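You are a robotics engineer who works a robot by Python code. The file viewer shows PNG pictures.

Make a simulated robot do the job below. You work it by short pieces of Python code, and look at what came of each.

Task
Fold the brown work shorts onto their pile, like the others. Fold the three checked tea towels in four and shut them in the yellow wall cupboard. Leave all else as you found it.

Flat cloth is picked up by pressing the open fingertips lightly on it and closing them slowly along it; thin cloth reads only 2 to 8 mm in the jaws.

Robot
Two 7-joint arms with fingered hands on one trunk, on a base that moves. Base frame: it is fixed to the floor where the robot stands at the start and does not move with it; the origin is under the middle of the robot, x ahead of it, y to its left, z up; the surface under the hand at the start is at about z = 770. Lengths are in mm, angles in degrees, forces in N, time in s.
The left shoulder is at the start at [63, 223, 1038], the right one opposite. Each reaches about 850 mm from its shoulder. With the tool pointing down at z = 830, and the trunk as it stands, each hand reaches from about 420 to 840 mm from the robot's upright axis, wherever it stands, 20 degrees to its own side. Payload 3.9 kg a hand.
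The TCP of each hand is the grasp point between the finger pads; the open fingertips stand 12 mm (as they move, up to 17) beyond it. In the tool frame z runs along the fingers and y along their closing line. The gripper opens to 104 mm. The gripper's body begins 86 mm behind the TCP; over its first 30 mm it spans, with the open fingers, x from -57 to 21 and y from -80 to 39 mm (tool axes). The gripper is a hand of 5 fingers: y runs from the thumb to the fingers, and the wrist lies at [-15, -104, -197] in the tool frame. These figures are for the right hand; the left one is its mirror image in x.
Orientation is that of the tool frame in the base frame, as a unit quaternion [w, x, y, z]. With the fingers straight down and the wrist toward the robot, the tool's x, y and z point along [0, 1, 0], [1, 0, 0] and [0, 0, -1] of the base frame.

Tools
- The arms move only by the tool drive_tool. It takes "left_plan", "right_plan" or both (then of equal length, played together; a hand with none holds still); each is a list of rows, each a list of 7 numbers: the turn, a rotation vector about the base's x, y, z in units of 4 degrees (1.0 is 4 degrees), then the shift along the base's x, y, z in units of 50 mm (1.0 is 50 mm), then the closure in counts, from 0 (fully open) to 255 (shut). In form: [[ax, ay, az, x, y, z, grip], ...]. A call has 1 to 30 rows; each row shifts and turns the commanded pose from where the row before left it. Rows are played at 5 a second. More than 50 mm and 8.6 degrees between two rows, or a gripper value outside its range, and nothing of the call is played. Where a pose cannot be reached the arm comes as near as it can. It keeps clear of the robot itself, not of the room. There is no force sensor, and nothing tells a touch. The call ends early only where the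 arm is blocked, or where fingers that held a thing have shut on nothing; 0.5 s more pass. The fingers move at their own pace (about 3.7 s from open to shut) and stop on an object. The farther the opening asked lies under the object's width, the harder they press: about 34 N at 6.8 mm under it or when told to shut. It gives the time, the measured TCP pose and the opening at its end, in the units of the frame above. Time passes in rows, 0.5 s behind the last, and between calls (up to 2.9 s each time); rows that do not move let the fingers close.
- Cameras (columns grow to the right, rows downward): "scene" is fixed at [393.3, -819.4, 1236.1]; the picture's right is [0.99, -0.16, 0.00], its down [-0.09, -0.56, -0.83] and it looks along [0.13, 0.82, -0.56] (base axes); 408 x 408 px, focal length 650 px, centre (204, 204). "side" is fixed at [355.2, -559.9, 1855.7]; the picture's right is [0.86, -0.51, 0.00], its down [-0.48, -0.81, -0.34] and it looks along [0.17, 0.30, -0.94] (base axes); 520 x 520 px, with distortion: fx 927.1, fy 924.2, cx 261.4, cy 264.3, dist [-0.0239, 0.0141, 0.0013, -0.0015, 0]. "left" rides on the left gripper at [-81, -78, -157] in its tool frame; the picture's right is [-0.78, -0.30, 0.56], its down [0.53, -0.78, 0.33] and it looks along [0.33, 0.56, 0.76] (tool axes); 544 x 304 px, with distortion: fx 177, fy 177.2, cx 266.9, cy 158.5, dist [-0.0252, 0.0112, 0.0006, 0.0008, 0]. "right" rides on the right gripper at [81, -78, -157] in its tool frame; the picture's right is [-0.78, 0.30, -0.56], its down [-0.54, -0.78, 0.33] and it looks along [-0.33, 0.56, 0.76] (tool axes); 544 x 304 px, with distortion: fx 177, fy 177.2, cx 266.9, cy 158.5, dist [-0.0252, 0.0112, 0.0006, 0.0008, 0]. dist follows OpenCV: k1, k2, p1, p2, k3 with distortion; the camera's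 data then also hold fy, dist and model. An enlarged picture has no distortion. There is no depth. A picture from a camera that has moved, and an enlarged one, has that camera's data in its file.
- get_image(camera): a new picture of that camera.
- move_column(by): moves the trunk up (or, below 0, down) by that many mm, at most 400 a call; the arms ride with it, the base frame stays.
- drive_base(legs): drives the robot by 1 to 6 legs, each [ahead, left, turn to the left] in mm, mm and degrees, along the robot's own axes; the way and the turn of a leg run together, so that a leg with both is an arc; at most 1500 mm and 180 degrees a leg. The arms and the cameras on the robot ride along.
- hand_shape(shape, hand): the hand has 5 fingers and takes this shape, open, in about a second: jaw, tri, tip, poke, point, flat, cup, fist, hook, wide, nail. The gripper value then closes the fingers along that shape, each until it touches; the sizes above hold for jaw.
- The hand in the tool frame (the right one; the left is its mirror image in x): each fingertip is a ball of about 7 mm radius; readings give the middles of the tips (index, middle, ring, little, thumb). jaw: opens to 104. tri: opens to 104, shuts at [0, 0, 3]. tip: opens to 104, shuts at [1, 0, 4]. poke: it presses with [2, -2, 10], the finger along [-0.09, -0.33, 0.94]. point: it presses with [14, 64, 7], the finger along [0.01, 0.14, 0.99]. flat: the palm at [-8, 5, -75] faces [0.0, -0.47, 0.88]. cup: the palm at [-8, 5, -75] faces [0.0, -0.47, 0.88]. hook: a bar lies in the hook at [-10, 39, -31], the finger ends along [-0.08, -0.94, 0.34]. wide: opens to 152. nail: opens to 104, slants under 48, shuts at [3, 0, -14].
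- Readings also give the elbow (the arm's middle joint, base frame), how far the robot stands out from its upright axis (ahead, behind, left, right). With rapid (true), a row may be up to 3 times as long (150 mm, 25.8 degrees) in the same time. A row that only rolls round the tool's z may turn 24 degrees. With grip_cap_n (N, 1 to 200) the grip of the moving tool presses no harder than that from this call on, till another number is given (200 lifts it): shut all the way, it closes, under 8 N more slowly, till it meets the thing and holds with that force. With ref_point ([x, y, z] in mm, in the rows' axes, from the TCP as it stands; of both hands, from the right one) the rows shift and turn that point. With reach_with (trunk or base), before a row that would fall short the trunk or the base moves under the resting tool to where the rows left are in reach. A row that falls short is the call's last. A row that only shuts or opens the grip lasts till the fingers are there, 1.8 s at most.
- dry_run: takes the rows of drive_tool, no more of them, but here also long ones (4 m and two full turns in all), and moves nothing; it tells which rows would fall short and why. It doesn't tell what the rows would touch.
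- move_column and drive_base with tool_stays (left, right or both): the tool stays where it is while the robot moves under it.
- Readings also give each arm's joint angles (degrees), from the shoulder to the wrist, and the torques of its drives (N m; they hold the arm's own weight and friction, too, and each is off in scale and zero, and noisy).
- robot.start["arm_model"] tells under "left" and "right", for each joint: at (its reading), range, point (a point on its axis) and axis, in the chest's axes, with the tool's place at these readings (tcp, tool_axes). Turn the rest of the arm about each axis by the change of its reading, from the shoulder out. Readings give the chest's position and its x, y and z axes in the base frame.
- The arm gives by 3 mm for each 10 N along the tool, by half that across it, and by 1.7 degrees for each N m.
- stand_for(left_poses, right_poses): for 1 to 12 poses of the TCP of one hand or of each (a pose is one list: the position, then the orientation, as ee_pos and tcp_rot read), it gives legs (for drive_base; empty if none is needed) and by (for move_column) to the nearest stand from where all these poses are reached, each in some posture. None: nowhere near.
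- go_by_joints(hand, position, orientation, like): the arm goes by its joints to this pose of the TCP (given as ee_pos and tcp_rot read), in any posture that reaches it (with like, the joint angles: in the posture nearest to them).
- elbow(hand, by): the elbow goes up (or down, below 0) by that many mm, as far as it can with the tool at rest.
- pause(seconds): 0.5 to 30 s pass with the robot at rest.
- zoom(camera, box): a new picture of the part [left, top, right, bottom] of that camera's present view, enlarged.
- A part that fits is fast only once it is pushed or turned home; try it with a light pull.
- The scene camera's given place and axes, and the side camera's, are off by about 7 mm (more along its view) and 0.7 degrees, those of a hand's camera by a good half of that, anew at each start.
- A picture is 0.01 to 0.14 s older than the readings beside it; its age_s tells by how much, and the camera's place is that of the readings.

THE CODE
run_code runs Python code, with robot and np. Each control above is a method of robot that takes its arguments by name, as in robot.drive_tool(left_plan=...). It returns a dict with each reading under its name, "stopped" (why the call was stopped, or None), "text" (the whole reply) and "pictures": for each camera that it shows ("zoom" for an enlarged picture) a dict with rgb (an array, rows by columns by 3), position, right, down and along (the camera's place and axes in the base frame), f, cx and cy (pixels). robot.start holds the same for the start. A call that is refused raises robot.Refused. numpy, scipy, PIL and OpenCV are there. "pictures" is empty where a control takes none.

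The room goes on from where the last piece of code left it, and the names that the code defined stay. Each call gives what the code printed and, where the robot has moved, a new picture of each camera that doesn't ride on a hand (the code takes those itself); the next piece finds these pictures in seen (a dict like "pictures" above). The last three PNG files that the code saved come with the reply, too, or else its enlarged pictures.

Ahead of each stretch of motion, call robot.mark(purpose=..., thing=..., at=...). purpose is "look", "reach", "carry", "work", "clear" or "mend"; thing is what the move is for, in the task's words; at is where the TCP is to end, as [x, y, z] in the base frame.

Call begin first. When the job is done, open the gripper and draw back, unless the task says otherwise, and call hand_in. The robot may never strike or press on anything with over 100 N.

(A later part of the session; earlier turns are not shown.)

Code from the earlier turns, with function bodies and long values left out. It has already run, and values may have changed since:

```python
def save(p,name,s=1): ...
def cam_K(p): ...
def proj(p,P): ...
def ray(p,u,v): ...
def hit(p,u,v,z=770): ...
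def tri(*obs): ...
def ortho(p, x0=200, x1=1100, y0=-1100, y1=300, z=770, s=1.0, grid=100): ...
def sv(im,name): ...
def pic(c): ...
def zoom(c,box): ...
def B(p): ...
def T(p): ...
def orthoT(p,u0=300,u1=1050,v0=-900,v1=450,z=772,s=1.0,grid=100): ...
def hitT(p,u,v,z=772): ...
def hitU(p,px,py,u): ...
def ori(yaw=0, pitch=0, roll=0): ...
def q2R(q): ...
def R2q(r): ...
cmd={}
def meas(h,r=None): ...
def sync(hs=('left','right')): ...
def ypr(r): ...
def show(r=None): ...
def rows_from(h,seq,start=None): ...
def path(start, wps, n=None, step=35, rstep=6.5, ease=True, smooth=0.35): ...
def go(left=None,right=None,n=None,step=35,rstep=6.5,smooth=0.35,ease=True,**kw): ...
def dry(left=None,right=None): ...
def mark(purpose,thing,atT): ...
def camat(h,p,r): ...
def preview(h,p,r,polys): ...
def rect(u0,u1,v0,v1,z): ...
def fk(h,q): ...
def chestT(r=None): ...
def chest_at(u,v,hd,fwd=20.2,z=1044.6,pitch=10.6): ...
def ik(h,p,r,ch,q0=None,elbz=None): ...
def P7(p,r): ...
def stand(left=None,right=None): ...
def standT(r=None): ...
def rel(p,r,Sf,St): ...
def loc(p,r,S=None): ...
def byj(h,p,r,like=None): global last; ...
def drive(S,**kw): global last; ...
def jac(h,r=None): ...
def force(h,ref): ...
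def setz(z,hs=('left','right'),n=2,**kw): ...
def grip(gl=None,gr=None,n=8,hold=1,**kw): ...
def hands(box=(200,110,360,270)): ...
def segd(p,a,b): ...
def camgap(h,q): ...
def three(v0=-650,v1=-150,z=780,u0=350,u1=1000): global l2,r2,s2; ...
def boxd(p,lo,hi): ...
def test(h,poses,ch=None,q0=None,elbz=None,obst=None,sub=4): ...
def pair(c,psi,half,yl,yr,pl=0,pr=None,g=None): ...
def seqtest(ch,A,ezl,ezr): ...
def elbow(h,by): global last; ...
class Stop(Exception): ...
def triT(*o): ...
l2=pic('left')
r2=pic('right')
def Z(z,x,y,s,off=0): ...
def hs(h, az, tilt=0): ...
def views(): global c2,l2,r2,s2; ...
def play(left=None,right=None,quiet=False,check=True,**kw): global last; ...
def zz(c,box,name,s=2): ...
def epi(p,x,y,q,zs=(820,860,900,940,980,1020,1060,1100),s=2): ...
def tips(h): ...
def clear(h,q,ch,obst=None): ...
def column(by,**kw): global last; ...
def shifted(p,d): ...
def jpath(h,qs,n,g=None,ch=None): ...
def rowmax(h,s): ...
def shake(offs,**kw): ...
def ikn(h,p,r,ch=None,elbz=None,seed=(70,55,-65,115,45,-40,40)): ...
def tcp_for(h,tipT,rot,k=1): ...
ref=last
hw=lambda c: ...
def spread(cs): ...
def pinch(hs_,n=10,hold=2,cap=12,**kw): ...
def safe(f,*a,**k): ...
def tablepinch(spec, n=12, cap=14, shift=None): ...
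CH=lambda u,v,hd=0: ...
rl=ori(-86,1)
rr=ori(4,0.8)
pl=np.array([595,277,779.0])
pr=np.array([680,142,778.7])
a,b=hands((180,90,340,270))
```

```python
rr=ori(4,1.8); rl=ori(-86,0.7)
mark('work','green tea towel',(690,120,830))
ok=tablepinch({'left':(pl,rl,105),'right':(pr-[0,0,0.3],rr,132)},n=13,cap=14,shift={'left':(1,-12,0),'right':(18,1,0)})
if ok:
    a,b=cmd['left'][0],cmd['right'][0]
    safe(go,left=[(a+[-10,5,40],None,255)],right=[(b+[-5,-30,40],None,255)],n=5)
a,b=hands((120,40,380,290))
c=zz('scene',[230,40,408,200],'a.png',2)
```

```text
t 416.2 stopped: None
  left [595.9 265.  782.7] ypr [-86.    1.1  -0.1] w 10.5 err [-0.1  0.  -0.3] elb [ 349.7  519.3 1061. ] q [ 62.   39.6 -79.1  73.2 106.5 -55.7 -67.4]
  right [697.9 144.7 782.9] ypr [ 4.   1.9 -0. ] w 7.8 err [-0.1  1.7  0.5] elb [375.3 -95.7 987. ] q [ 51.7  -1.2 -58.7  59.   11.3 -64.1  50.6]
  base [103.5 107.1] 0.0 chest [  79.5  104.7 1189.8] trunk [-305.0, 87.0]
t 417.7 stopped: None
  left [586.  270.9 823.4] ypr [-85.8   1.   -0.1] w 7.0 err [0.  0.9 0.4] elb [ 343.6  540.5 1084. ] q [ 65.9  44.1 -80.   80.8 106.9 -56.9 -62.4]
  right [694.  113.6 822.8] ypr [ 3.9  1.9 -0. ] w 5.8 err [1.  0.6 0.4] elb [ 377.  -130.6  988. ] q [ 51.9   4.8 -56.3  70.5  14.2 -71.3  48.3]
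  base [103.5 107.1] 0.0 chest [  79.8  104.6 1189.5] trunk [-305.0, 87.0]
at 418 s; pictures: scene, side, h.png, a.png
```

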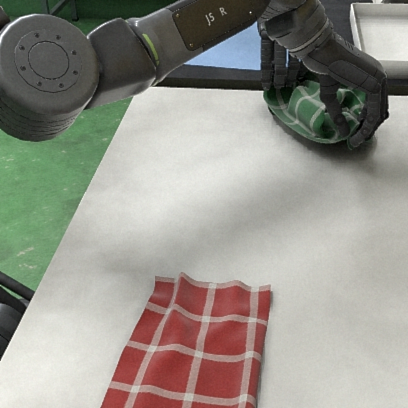

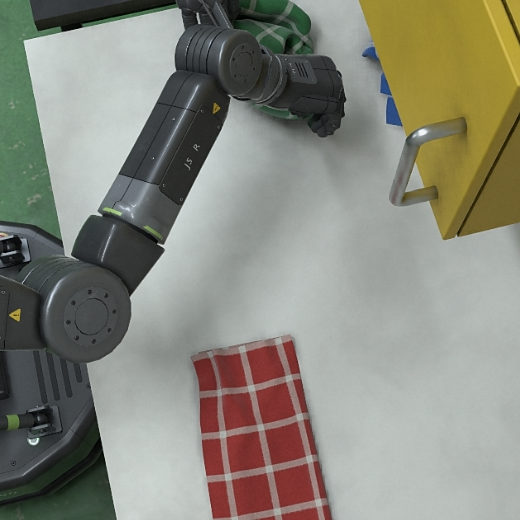

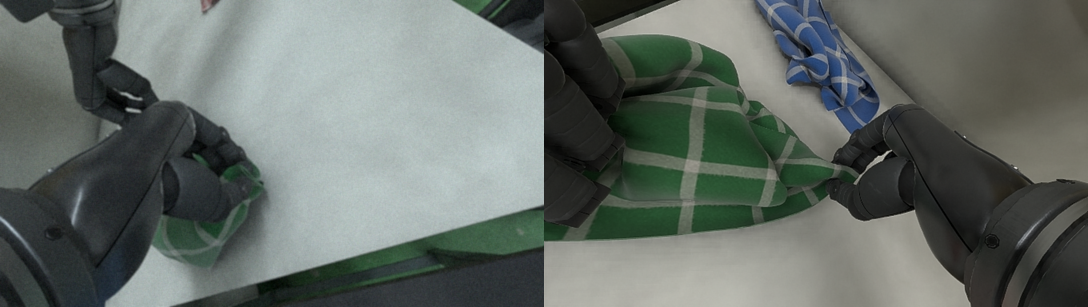

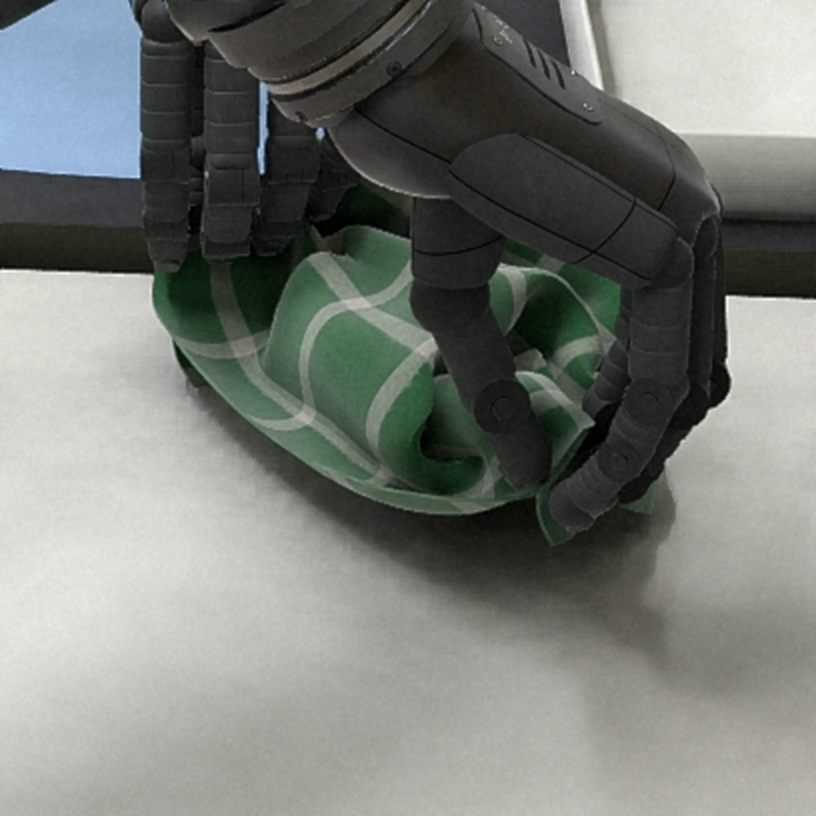

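```python
ch=CH(-17,100)
Lw=[((466,264,823),ori(-86,1),255),((480,240,900),ori(-78,8),255),((470,218,1040),ori(-68,15),255)]
Rw=[((573,107,823),ori(4,2),255),((530,20,900),ori(-25,10),255),((470,-18,1040),ori(-42,22),255)]
test('left',Lw,ch=ch); test('right',Rw,ch=ch)
mark('work','green tea towel',(470,-18,1040))
drive((-17,100,0))
safe(go,left=Lw[1:],right=Rw[1:],n=14)
views()
c=zz('scene',[60,0,330,270],'c.png',2)
```

```text
l [466. 264. 823.] e 0.0 q [ 66.  44. -80.  81. 106. -57. -62.] elb [ 227.  537. 1082.] cam 97 cup/table [264  74]
   l [480. 240. 900.] e 0.0 q [ 70.  47. -77.  88. 108. -53. -50.] elb [ 224.  550. 1104.] cam 99 cup/table [221  91]
   l [ 470.  218. 1040.] e 0.0 q [ 81.  52. -73. 102. 105. -51. -26.] elb [ 213.  573. 1154.] cam 104 cup/table [212 175]
   r [573. 107. 823.] e 0.0 q [ 51.   6. -56.  72.  14. -71.  48.] elb [ 258. -137.  986.] cam 107 cup/table [186  95]
   r [530.  20. 900.] e 0.0 q [  48.   12.  -53.   95.   -2. -101.   70.] elb [ 242. -173.  973.] cam 107 cup/table [188 114]
   r [ 470.  -18. 1040.] e 0.0 q [  37.  -13.  -30.  111.  -55. -113.   36.] elb [197. -35. 941.] cam 107 cup/table [206 155]
t 420.1 stopped: None
  left [461.9 264.3 822.7] ypr [-85.7   1.1  -0.2] w 7.0 err [0. 0. 0.] elb [ 217.9  532.3 1083. ] q [ 65.8  44.  -80.   80.6 106.9 -57.  -62.5]
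  right [570.  107.5 821.9] ypr [ 4.1  1.8 -0.1] w 5.8 err [0. 0. 0.] elb [ 253.  -137.2  988. ] q [ 51.9   4.8 -56.3  70.3  14.2 -71.2  48.3]
  base [-26.5  95.4] 0.1 chest [ -44.    97.  1189.6] trunk [-304.0, 87.0]
t 423.5 stopped: None
  left [ 469.2  216.2 1040.7] ypr [-67.9  15.2  -0.1] w 6.8 err [-0.8 -1.8  0.7] elb [ 206.3  565.4 1155. ] q [ 80.9  51.9 -72.5 100.4 106.2 -51.7 -26.8]
  right [ 468.9  -16.8 1040.7] ypr [-41.7  21.8   0.1] w 5.5 err [-1.1  1.2  0.7] elb [200.8 -50.3 947. ] q [  39.2  -11.6  -31.6  109.4  -51.8 -115.2   38.7]
  base [-26.5  95.4] 0.1 chest [ -45.6   97.4 1189.9] trunk [-304.0, 87.0]
at 424 s; pictures: scene, side, a.png, b.png, c.png
```

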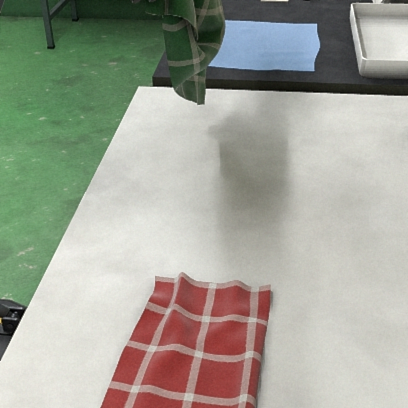

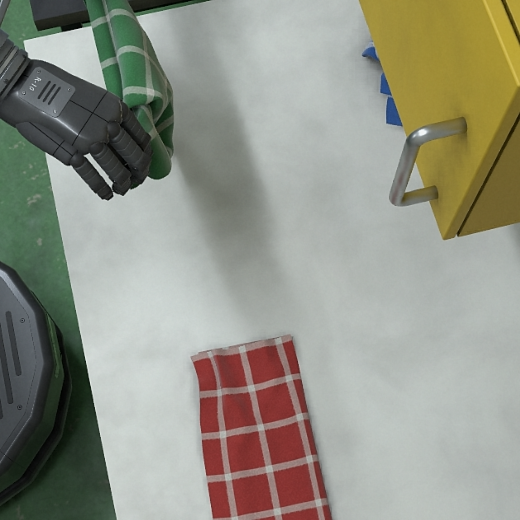

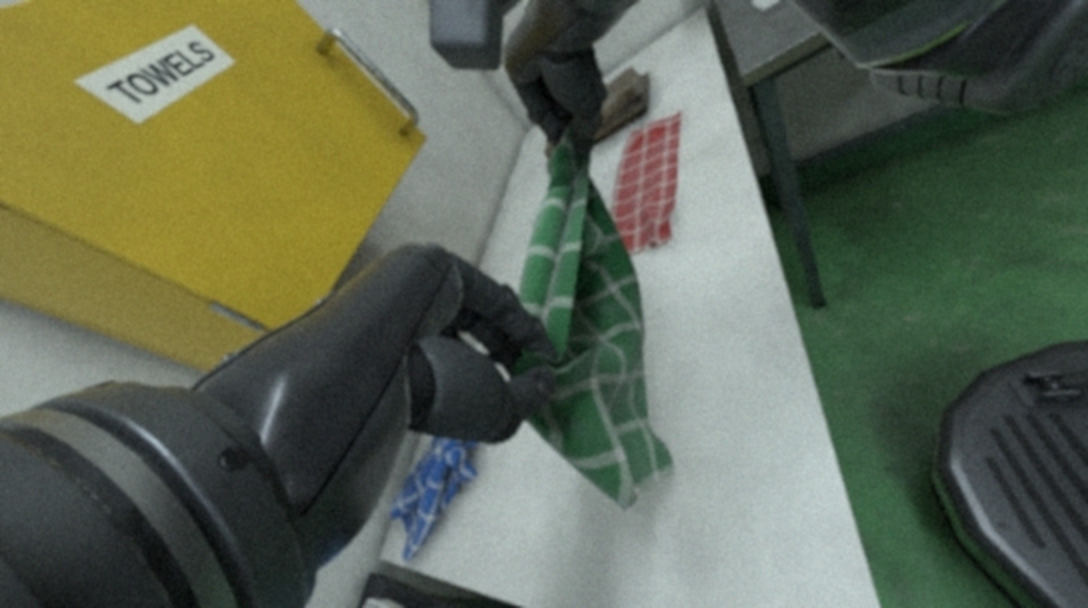

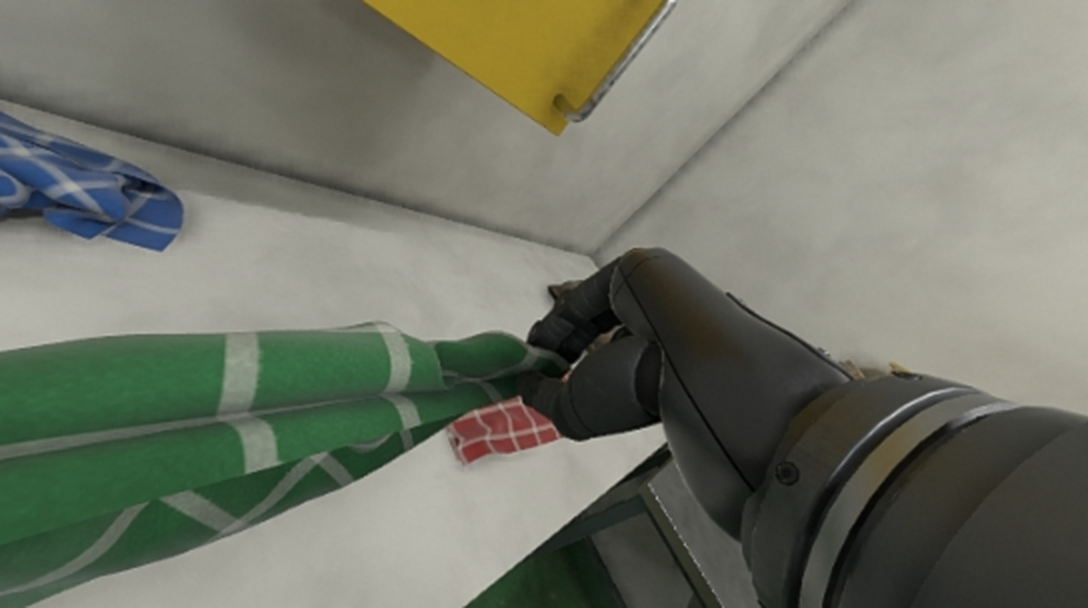

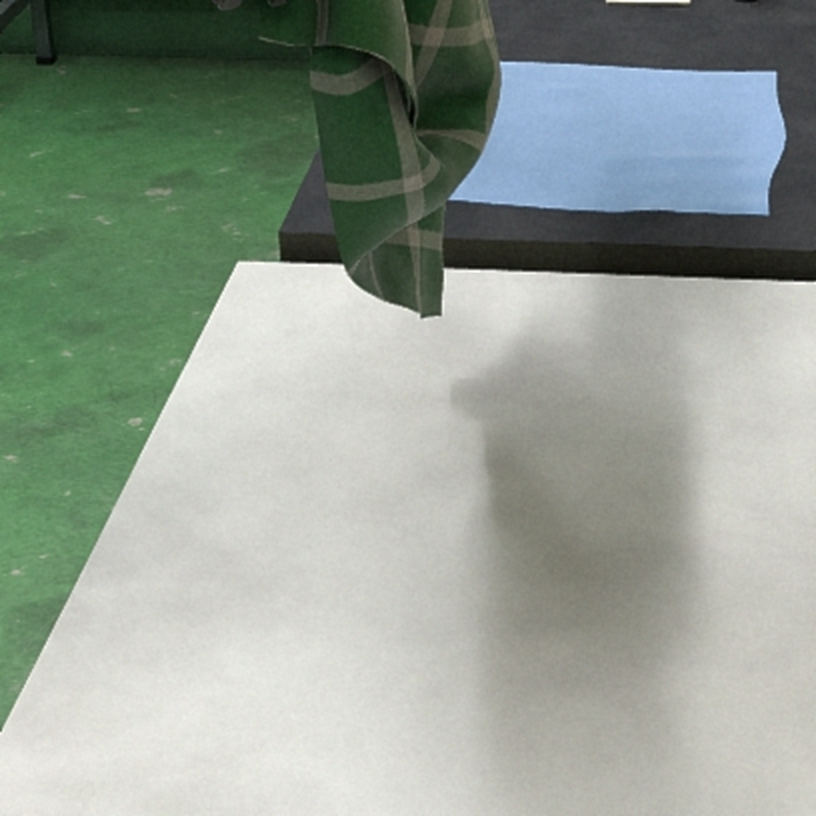

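```python
a=zz('left',[240,45,350,155],'a.png',2); b=zz('right',[200,140,300,230],'b.png',2); c=zz('side',[80,60,200,200],'c.png',2)
```

```text
at 425 s; pictures: a.png, b.png, c.png
```

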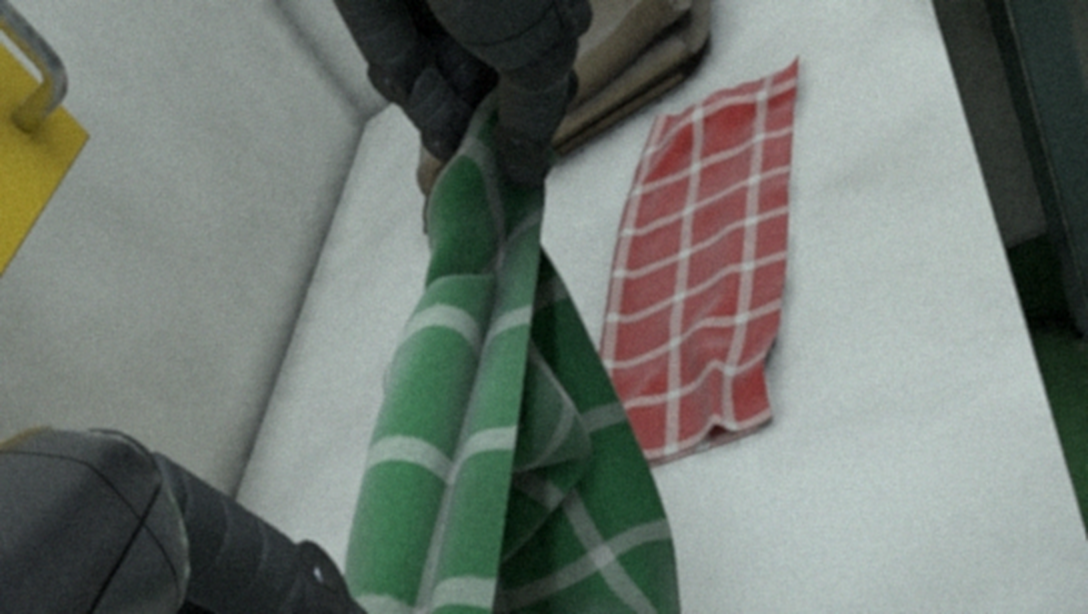

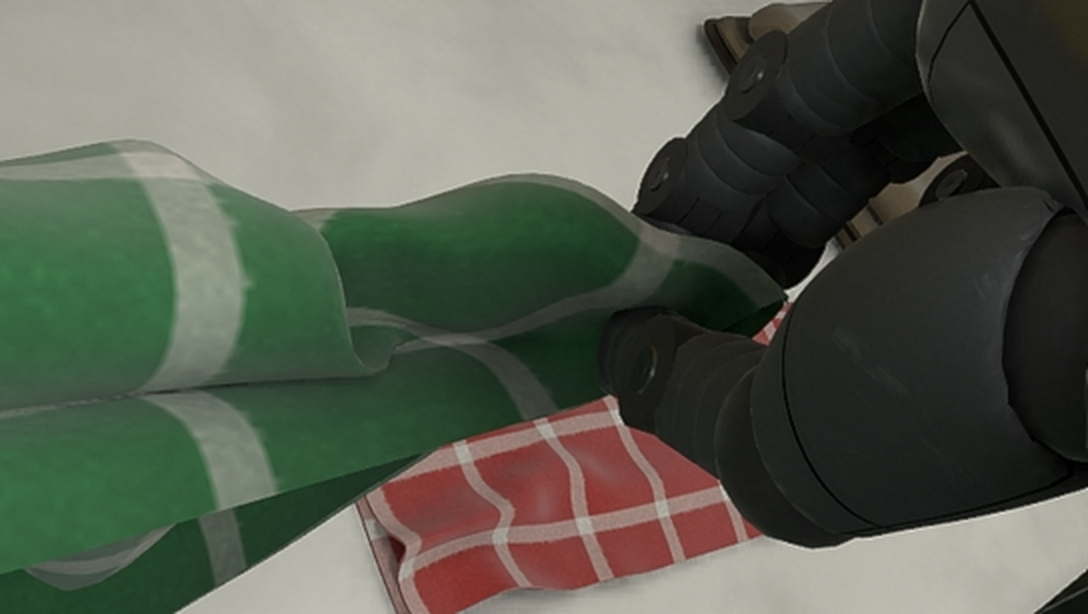

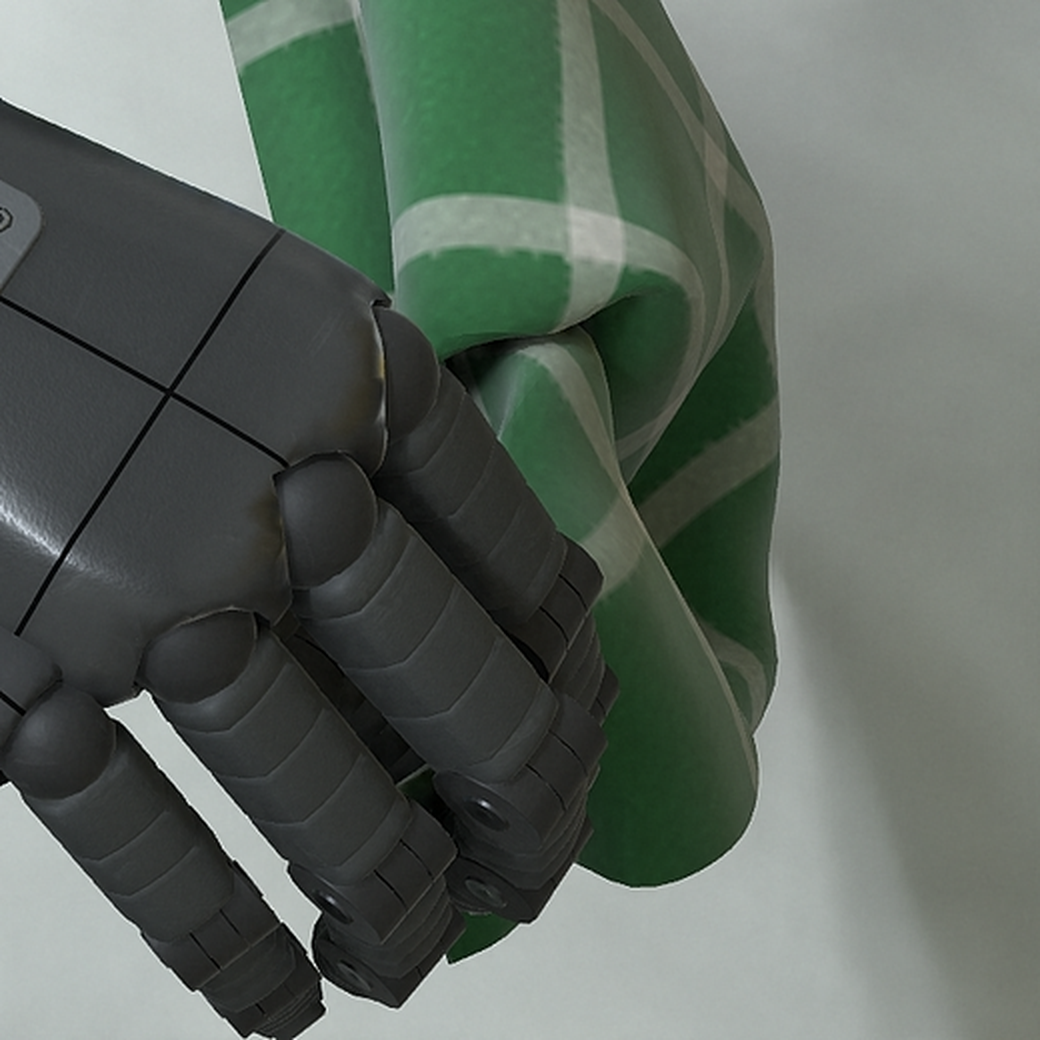

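```python
a=zz('left',[240,130,370,270],'a.png',2); b=zz('scene',[140,0,250,110],'b.png',2)
```

```text
at 425 s; pictures: a.png, b.png
```

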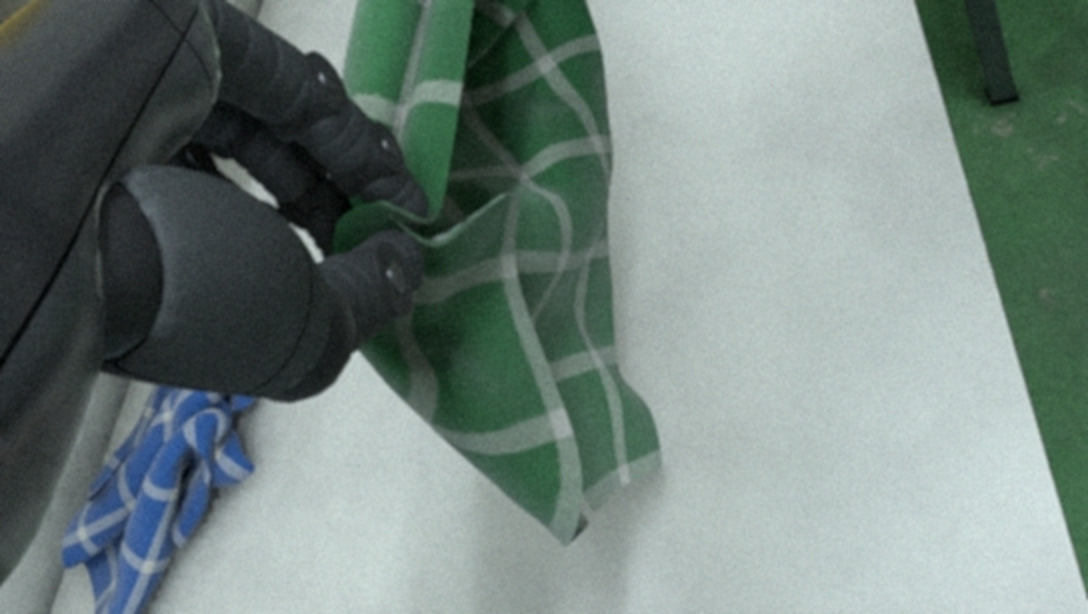

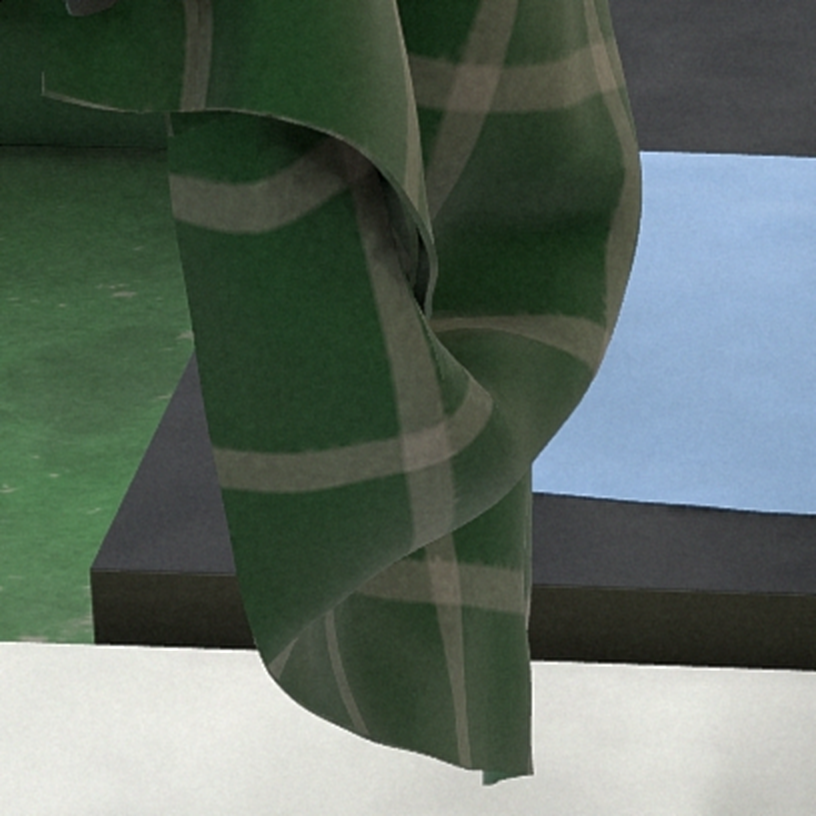

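```python
test('right',[((530,-20,1040),ori(-25,22)),((530,-20,1000),ori(-25,22))])
test('left',[((530,218,1040),ori(-68,15)),((530,218,1000),ori(-68,15))])
```

```text
   r [ 530.  -20. 1040.] e 0.0 q [  40.   -8.  -24.  107.  -34. -100.   31.] elb [211. -71. 949.] cam 107 cup/table [189 164]
   r [ 530.  -20. 1000.] e 0.0 q [ 35.  -6. -25. 106. -35. -96.  35.] elb [189. -79. 930.] cam 107 cup/table [189 164]
   l [ 530.  218. 1040.] e 0.0 q [ 82.  43. -72.  84. 109. -56. -36.] elb [ 241.  534. 1151.] cam 105 cup/table [163 273]
   l [ 530.  218. 1000.] e 0.0 q [ 78.  43. -72.  84. 109. -53. -39.] elb [ 238.  534. 1133.] cam 105 cup/table [163 235]
at 425 s; pictures: none, as the robot has not moved
```

```python
mark('mend','green tea towel',(530,-22,1060))
safe(go,left=[((530,218,1060),ori(-68,15),255)],right=[((530,-22,1060),ori(-25,22),255)],n=4,grip_cap_n=3,quiet=True)
safe(shake,[(25,0,45),(0,0,-35),(-25,0,-35),(25,0,45),(0,0,-35),(0,0,0),(0,0,0)])
views()
c=zz('scene',[100,0,330,200],'c.png',2)
```

```text
t 428.6 stopped: None
  left [ 529.9  218.2 1060.2] ypr [-67.8  15.    0. ] w 4.2 err [-0.1  0.2  0.2] elb [ 240.7  532.6 1163. ] q [ 84.2  43.8 -71.7  84.2 110.2 -57.4 -34.5]
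  right [ 530.7  -22.1 1059.9] ypr [-25.  22.  -0.] w 5.2 err [ 0.7 -0.1 -0.1] elb [ 245.  -123.9  977. ] q [  48.7    1.3  -32.2  107.   -23.2 -108.6   40.5]
  base [-26.4  95.4] 0.1 chest [ -44.3   96.8 1189.3] trunk [-304.0, 87.0]
at 430 s; pictures: scene, side, a.png, b.png, c.png
```

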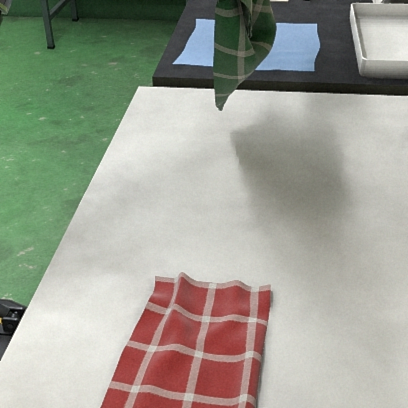

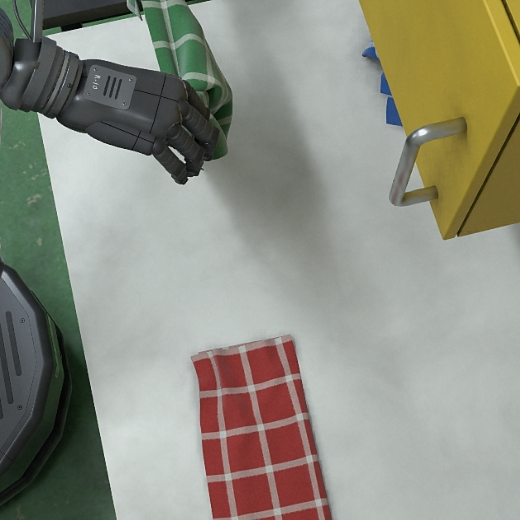

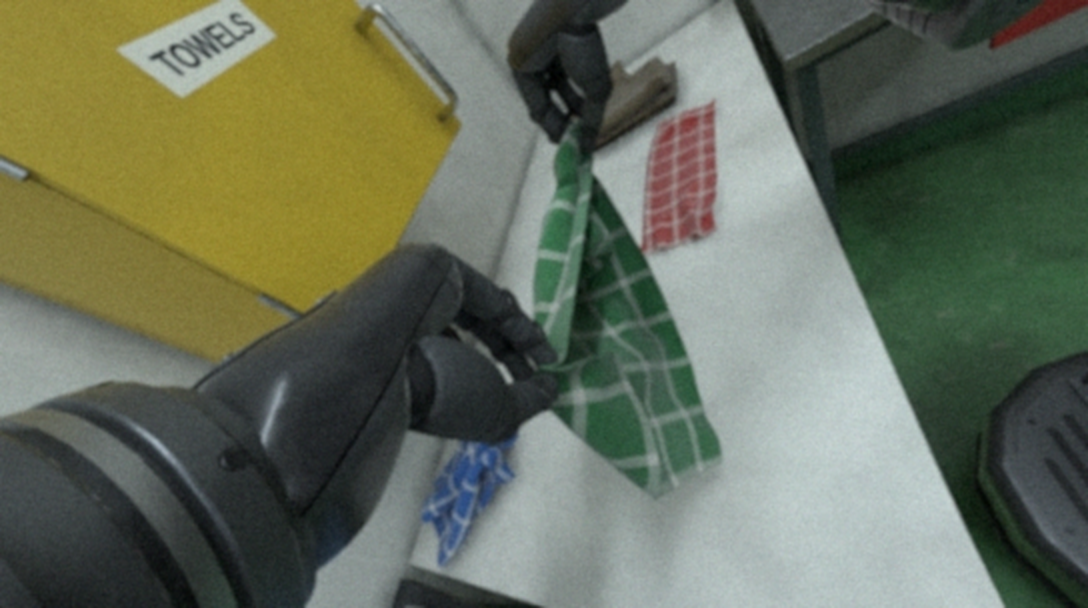

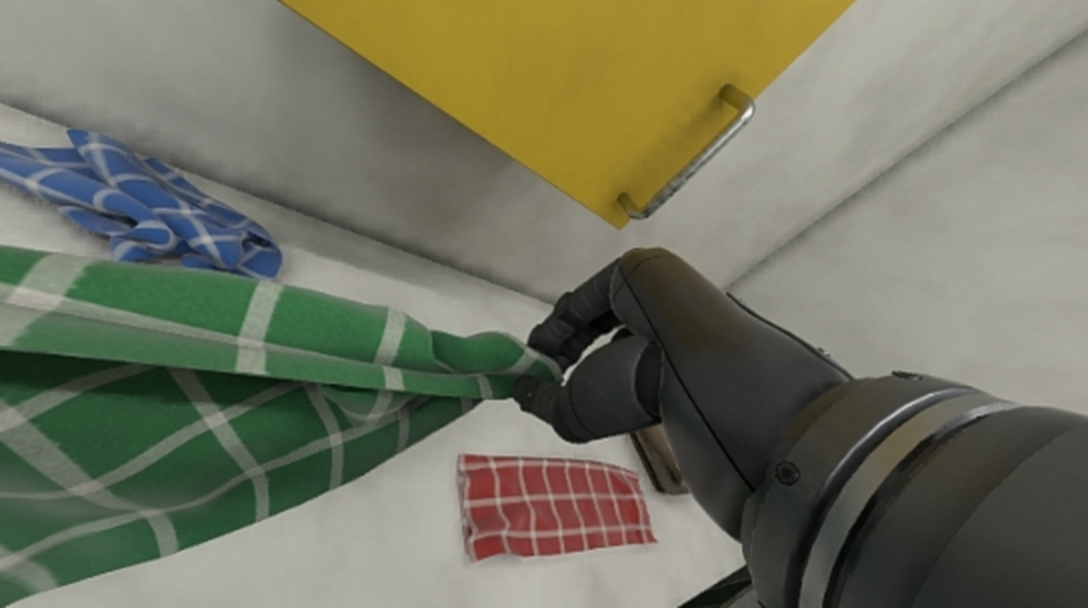

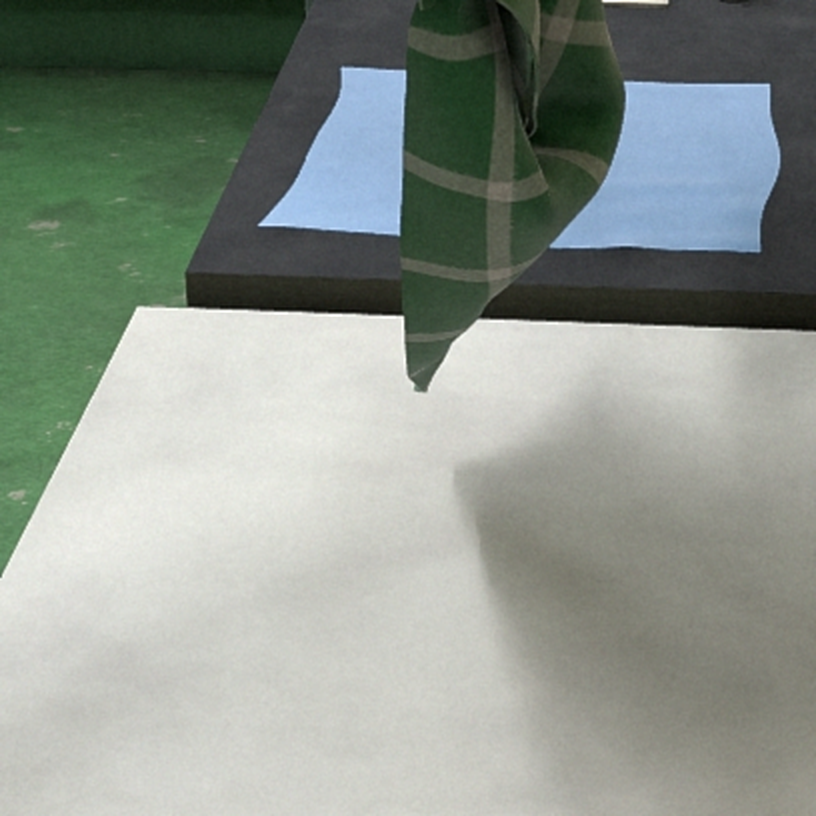

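```python
Lw=[((595,218,1030),ori(-68,15),255),((560,218,960),ori(-72,12),255),((500,218,870),ori(-78,8),255),((445,218,797),ori(-84,4),255)]
Rw=[((595,-22,1030),ori(-25,22),255),((560,-22,960),ori(-35,18),255),((500,-22,870),ori(-50,12),255),((445,-22,797),ori(-62,6),255)]
test('left',Lw); test('right',Rw)
print(robot.dry_run(right_plan=rows_from('right',path(cmd['right'],Rw,14)))['text'])
```

```text
l [ 595.  218. 1030.] e 0.0 q [ 83.  33. -71.  63. 113. -61. -48.] elb [ 277.  484. 1150.] cam 100 cup/table [105 263]
   l [560. 218. 960.] e 0.0 q [ 76.  36. -73.  70. 111. -58. -50.] elb [ 262.  499. 1120.] cam 100 cup/table [111 202]
   l [500. 218. 870.] e 0.0 q [ 68.  40. -77.  79. 108. -53. -54.] elb [ 238.  517. 1086.] cam 101 cup/table [150 129]
   l [445. 218. 797.] e 0.0 q [ 62.  41. -81.  84. 103. -49. -57.] elb [ 221.  523. 1061.] cam 102 cup/table [228  69]
   r [ 595.  -22. 1030.] e 0.0 q [ 51.   1. -31.  92. -21. -96.  44.] elb [ 253. -119.  986.] cam 107 cup/table [132 168]
   r [560. -22. 960.] e 0.0 q [  43.   -1.  -33.   92.  -29. -101.   54.] elb [ 224. -108.  954.] cam 107 cup/table [139 160]
   r [500. -22. 870.] e 0.0 q [  33.   -4.  -34.   90.  -36. -107.   68.] elb [177. -91. 918.] cam 107 cup/table [181 138]
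   r [445. -22. 797.] e 0.0 q [  24.   -6.  -32.   89.  -39. -109.   80.] elb [132. -80. 894.] cam 107 cup/table [234  68]
every row is in reach
right fingertips at the last pose, as now bent (base frame): [[429.0, -153.0, 795.0], [413.0, -155.0, 795.0], [395.0, -155.0, 798.0], [381.0, -158.0, 810.0], [421.0, -137.0, 795.0]]
at 433 s; pictures: scene, side
```

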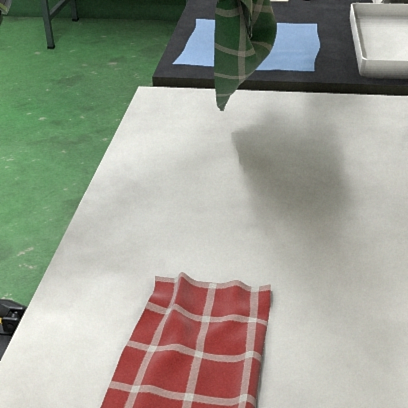

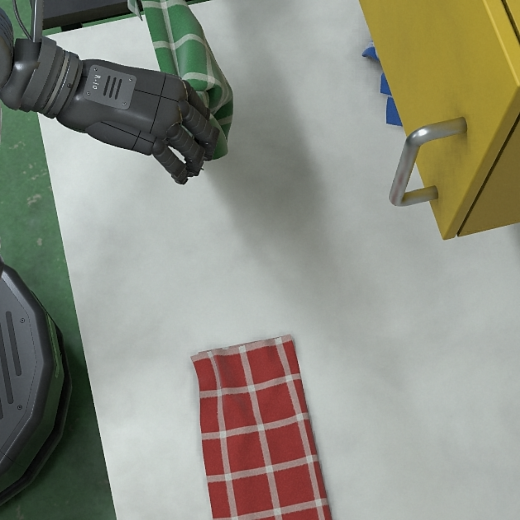

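```python
mark('mend','green tea towel',(445,-22,797))
safe(go,left=Lw,right=Rw,n=16,grip_cap_n=14)
views()
s=zoom('side',[30,0,330,300])
sv(np.hstack([orthoT(p,380,700,-140,340,776,s=1,grid=50) for p in (s,l2,r2)]),'c.png')
```

```text
t 436.4 stopped: None
  left [444.4 218.  796.5] ypr [-84.    4.    0.1] w 1.5 err [-0.6 -0.  -0.5] elb [ 217.1  520.6 1060. ] q [ 61.   41.4 -79.5  83.9 102.5 -49.9 -57.4]
  right [445.2 -21.8 796.6] ypr [-62.    6.3   0.3] w 4.0 err [ 0.2  0.2 -0.4] elb [ 148.8 -108.   900. ] q [  27.2   -1.1  -38.4   89.   -30.7 -112.8   86. ]
  base [-26.4  95.4] 0.1 chest [ -45.2   96.8 1189.3] trunk [-304.0, 87.0]
at 436 s; pictures: scene, side, a.png, b.png, c.png
```

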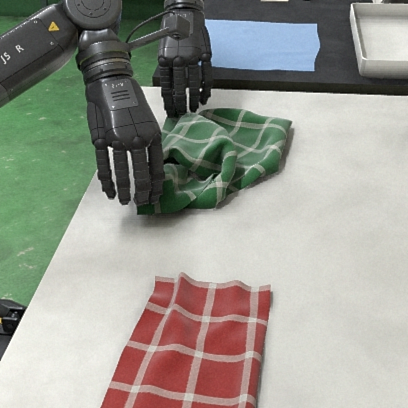

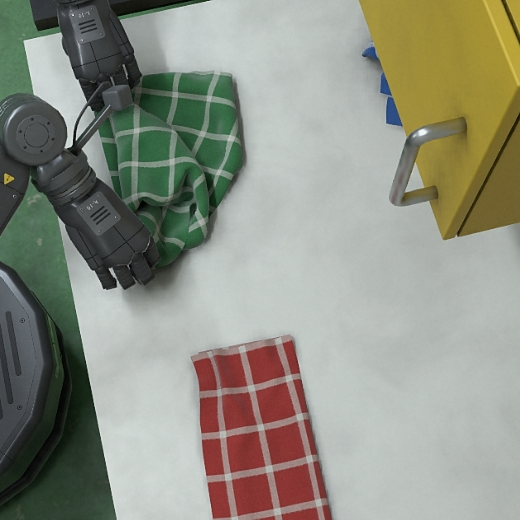

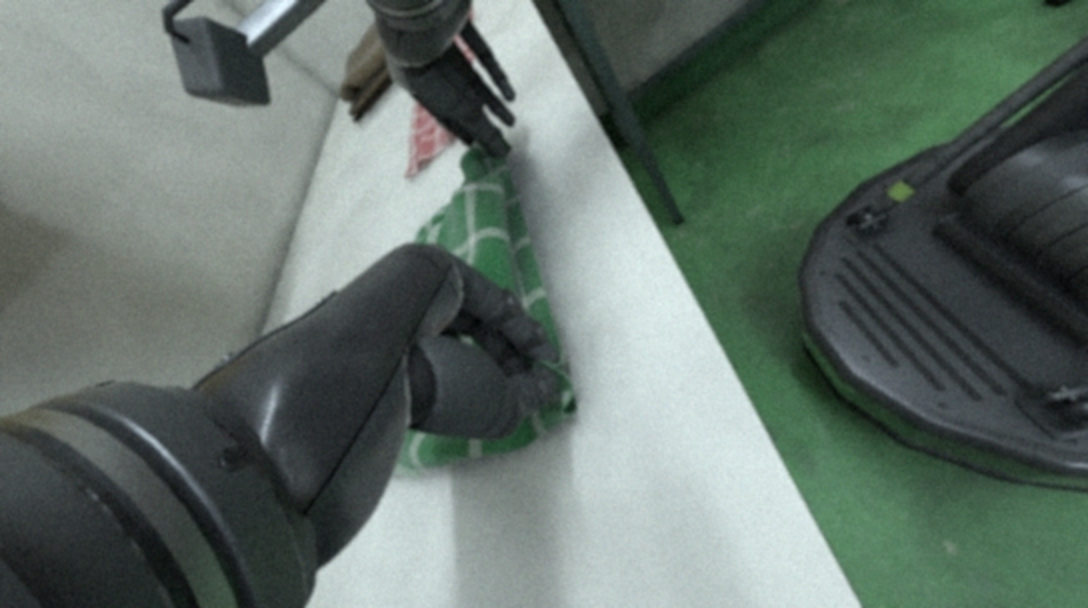

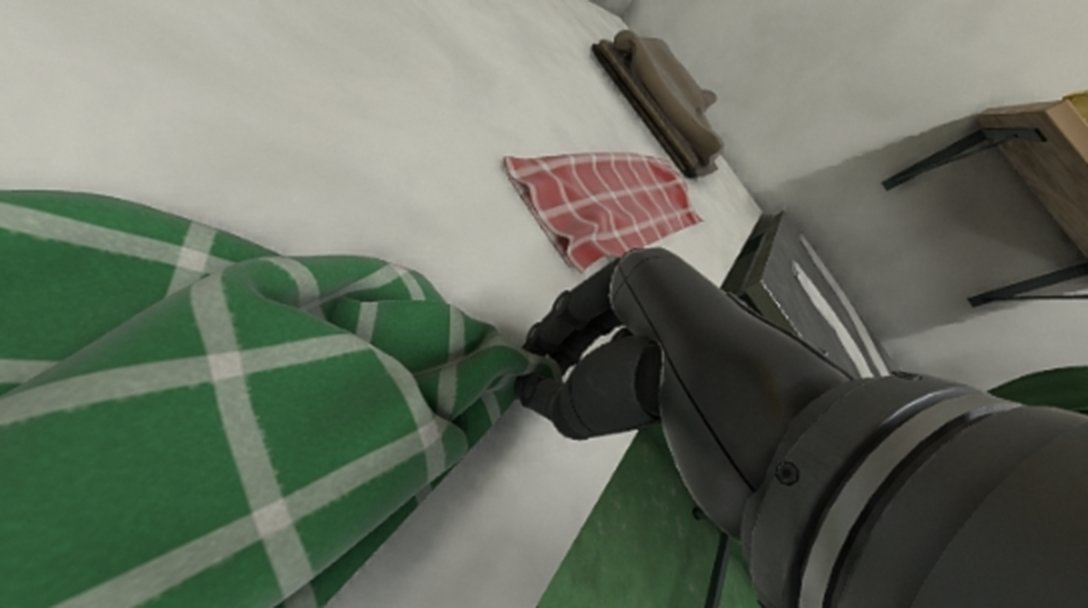

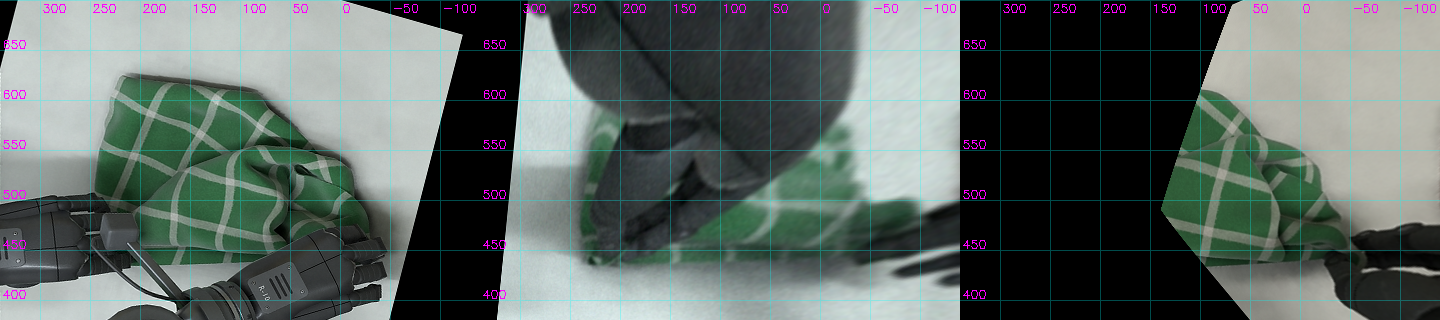

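```python
b=np.array([445,-24,786.0]); rr=ori(-58,6)
R=path(cmd['right'],[(b,rr,255)],2)
for i in range(1,9): R.append((b+[-0.5*i,-4.0*i,0],rr,255-14*i))
R+=path(R[-1],[(R[-1][0]+[0,-18,25],ori(-50,5),130),((450,-110,860),ori(0,3),105),((450,-110,870),ori(35,2),105)],14)
safe(play,right=R)
s=zz('side',[80,140,260,320],'a.png',2); c=zz('scene',[110,130,260,250],'b.png',2); r=zz('right',[120,60,320,260],'c.png',2)
```

```text
Traceback (most recent call last):
  File "code160", line 5, in <module>
    safe(play,right=R)
    ~~~~^^^^^^^^^^^^^^
  File "code110", line 2, in safe
    try: return f(*a,**k)
                ~^^^^^^^^
  File "code52", line 15, in play
    last=robot.drive_tool(**a,**kw)
Refused: row 17 steps farther than a row can; nothing moved
at 436 s; pictures: scene, side
```

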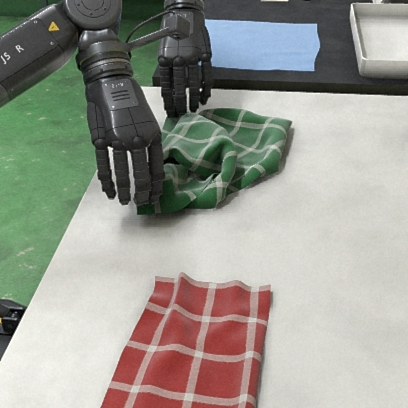

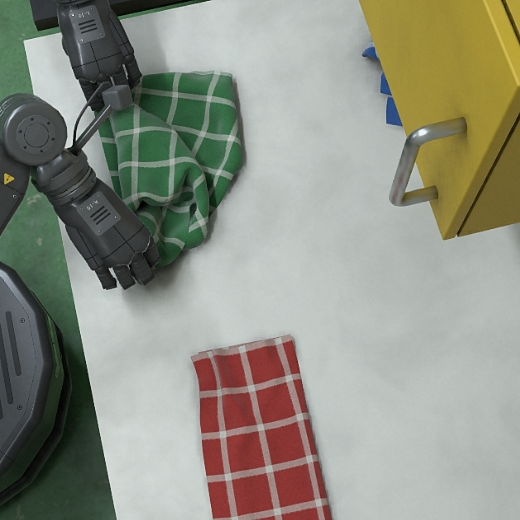

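```python
R=path(cmd['right'],[(b,rr,255)],2)
for i in range(1,9): R.append((b+[-0.3*i,-3.0*i,0],rr,255-14*i))
R+=path(R[-1],[(R[-1][0]+[0,-6,30],ori(-50,5),130),((450,-90,865),ori(0,3),105),((450,-100,865),ori(45,2),105)])
safe(play,right=R)
s=zz('side',[80,140,260,320],'a.png',2); c=zz('scene',[110,130,260,250],'b.png',2); r=zz('right',[120,60,320,260],'c.png',2)
```

```text
t 443.1 stopped: None
  left [444.7 217.3 797. ] ypr [-84.1   3.8   0.1] w 1.5 err [-0.3 -0.7  0. ] elb [ 217.1  520.6 1060. ] q [ 61.1  41.3 -79.6  83.7 102.6 -50.1 -57.5]
  right [ 449.9 -100.3  864.3] ypr [44.8  2.2  0.1] w 60.5 err [-0.1 -0.3 -0.7] elb [ 129.8 -341.4  980. ] q [ 30.5  42.5 -29.6 105.8  59.2 -68.8 -10.8]
  base [-26.4  95.4] 0.1 chest [ -45.2   95.3 1189.5] trunk [-304.0, 87.0]
at 443 s; pictures: scene, side, a.png, b.png, c.png
```

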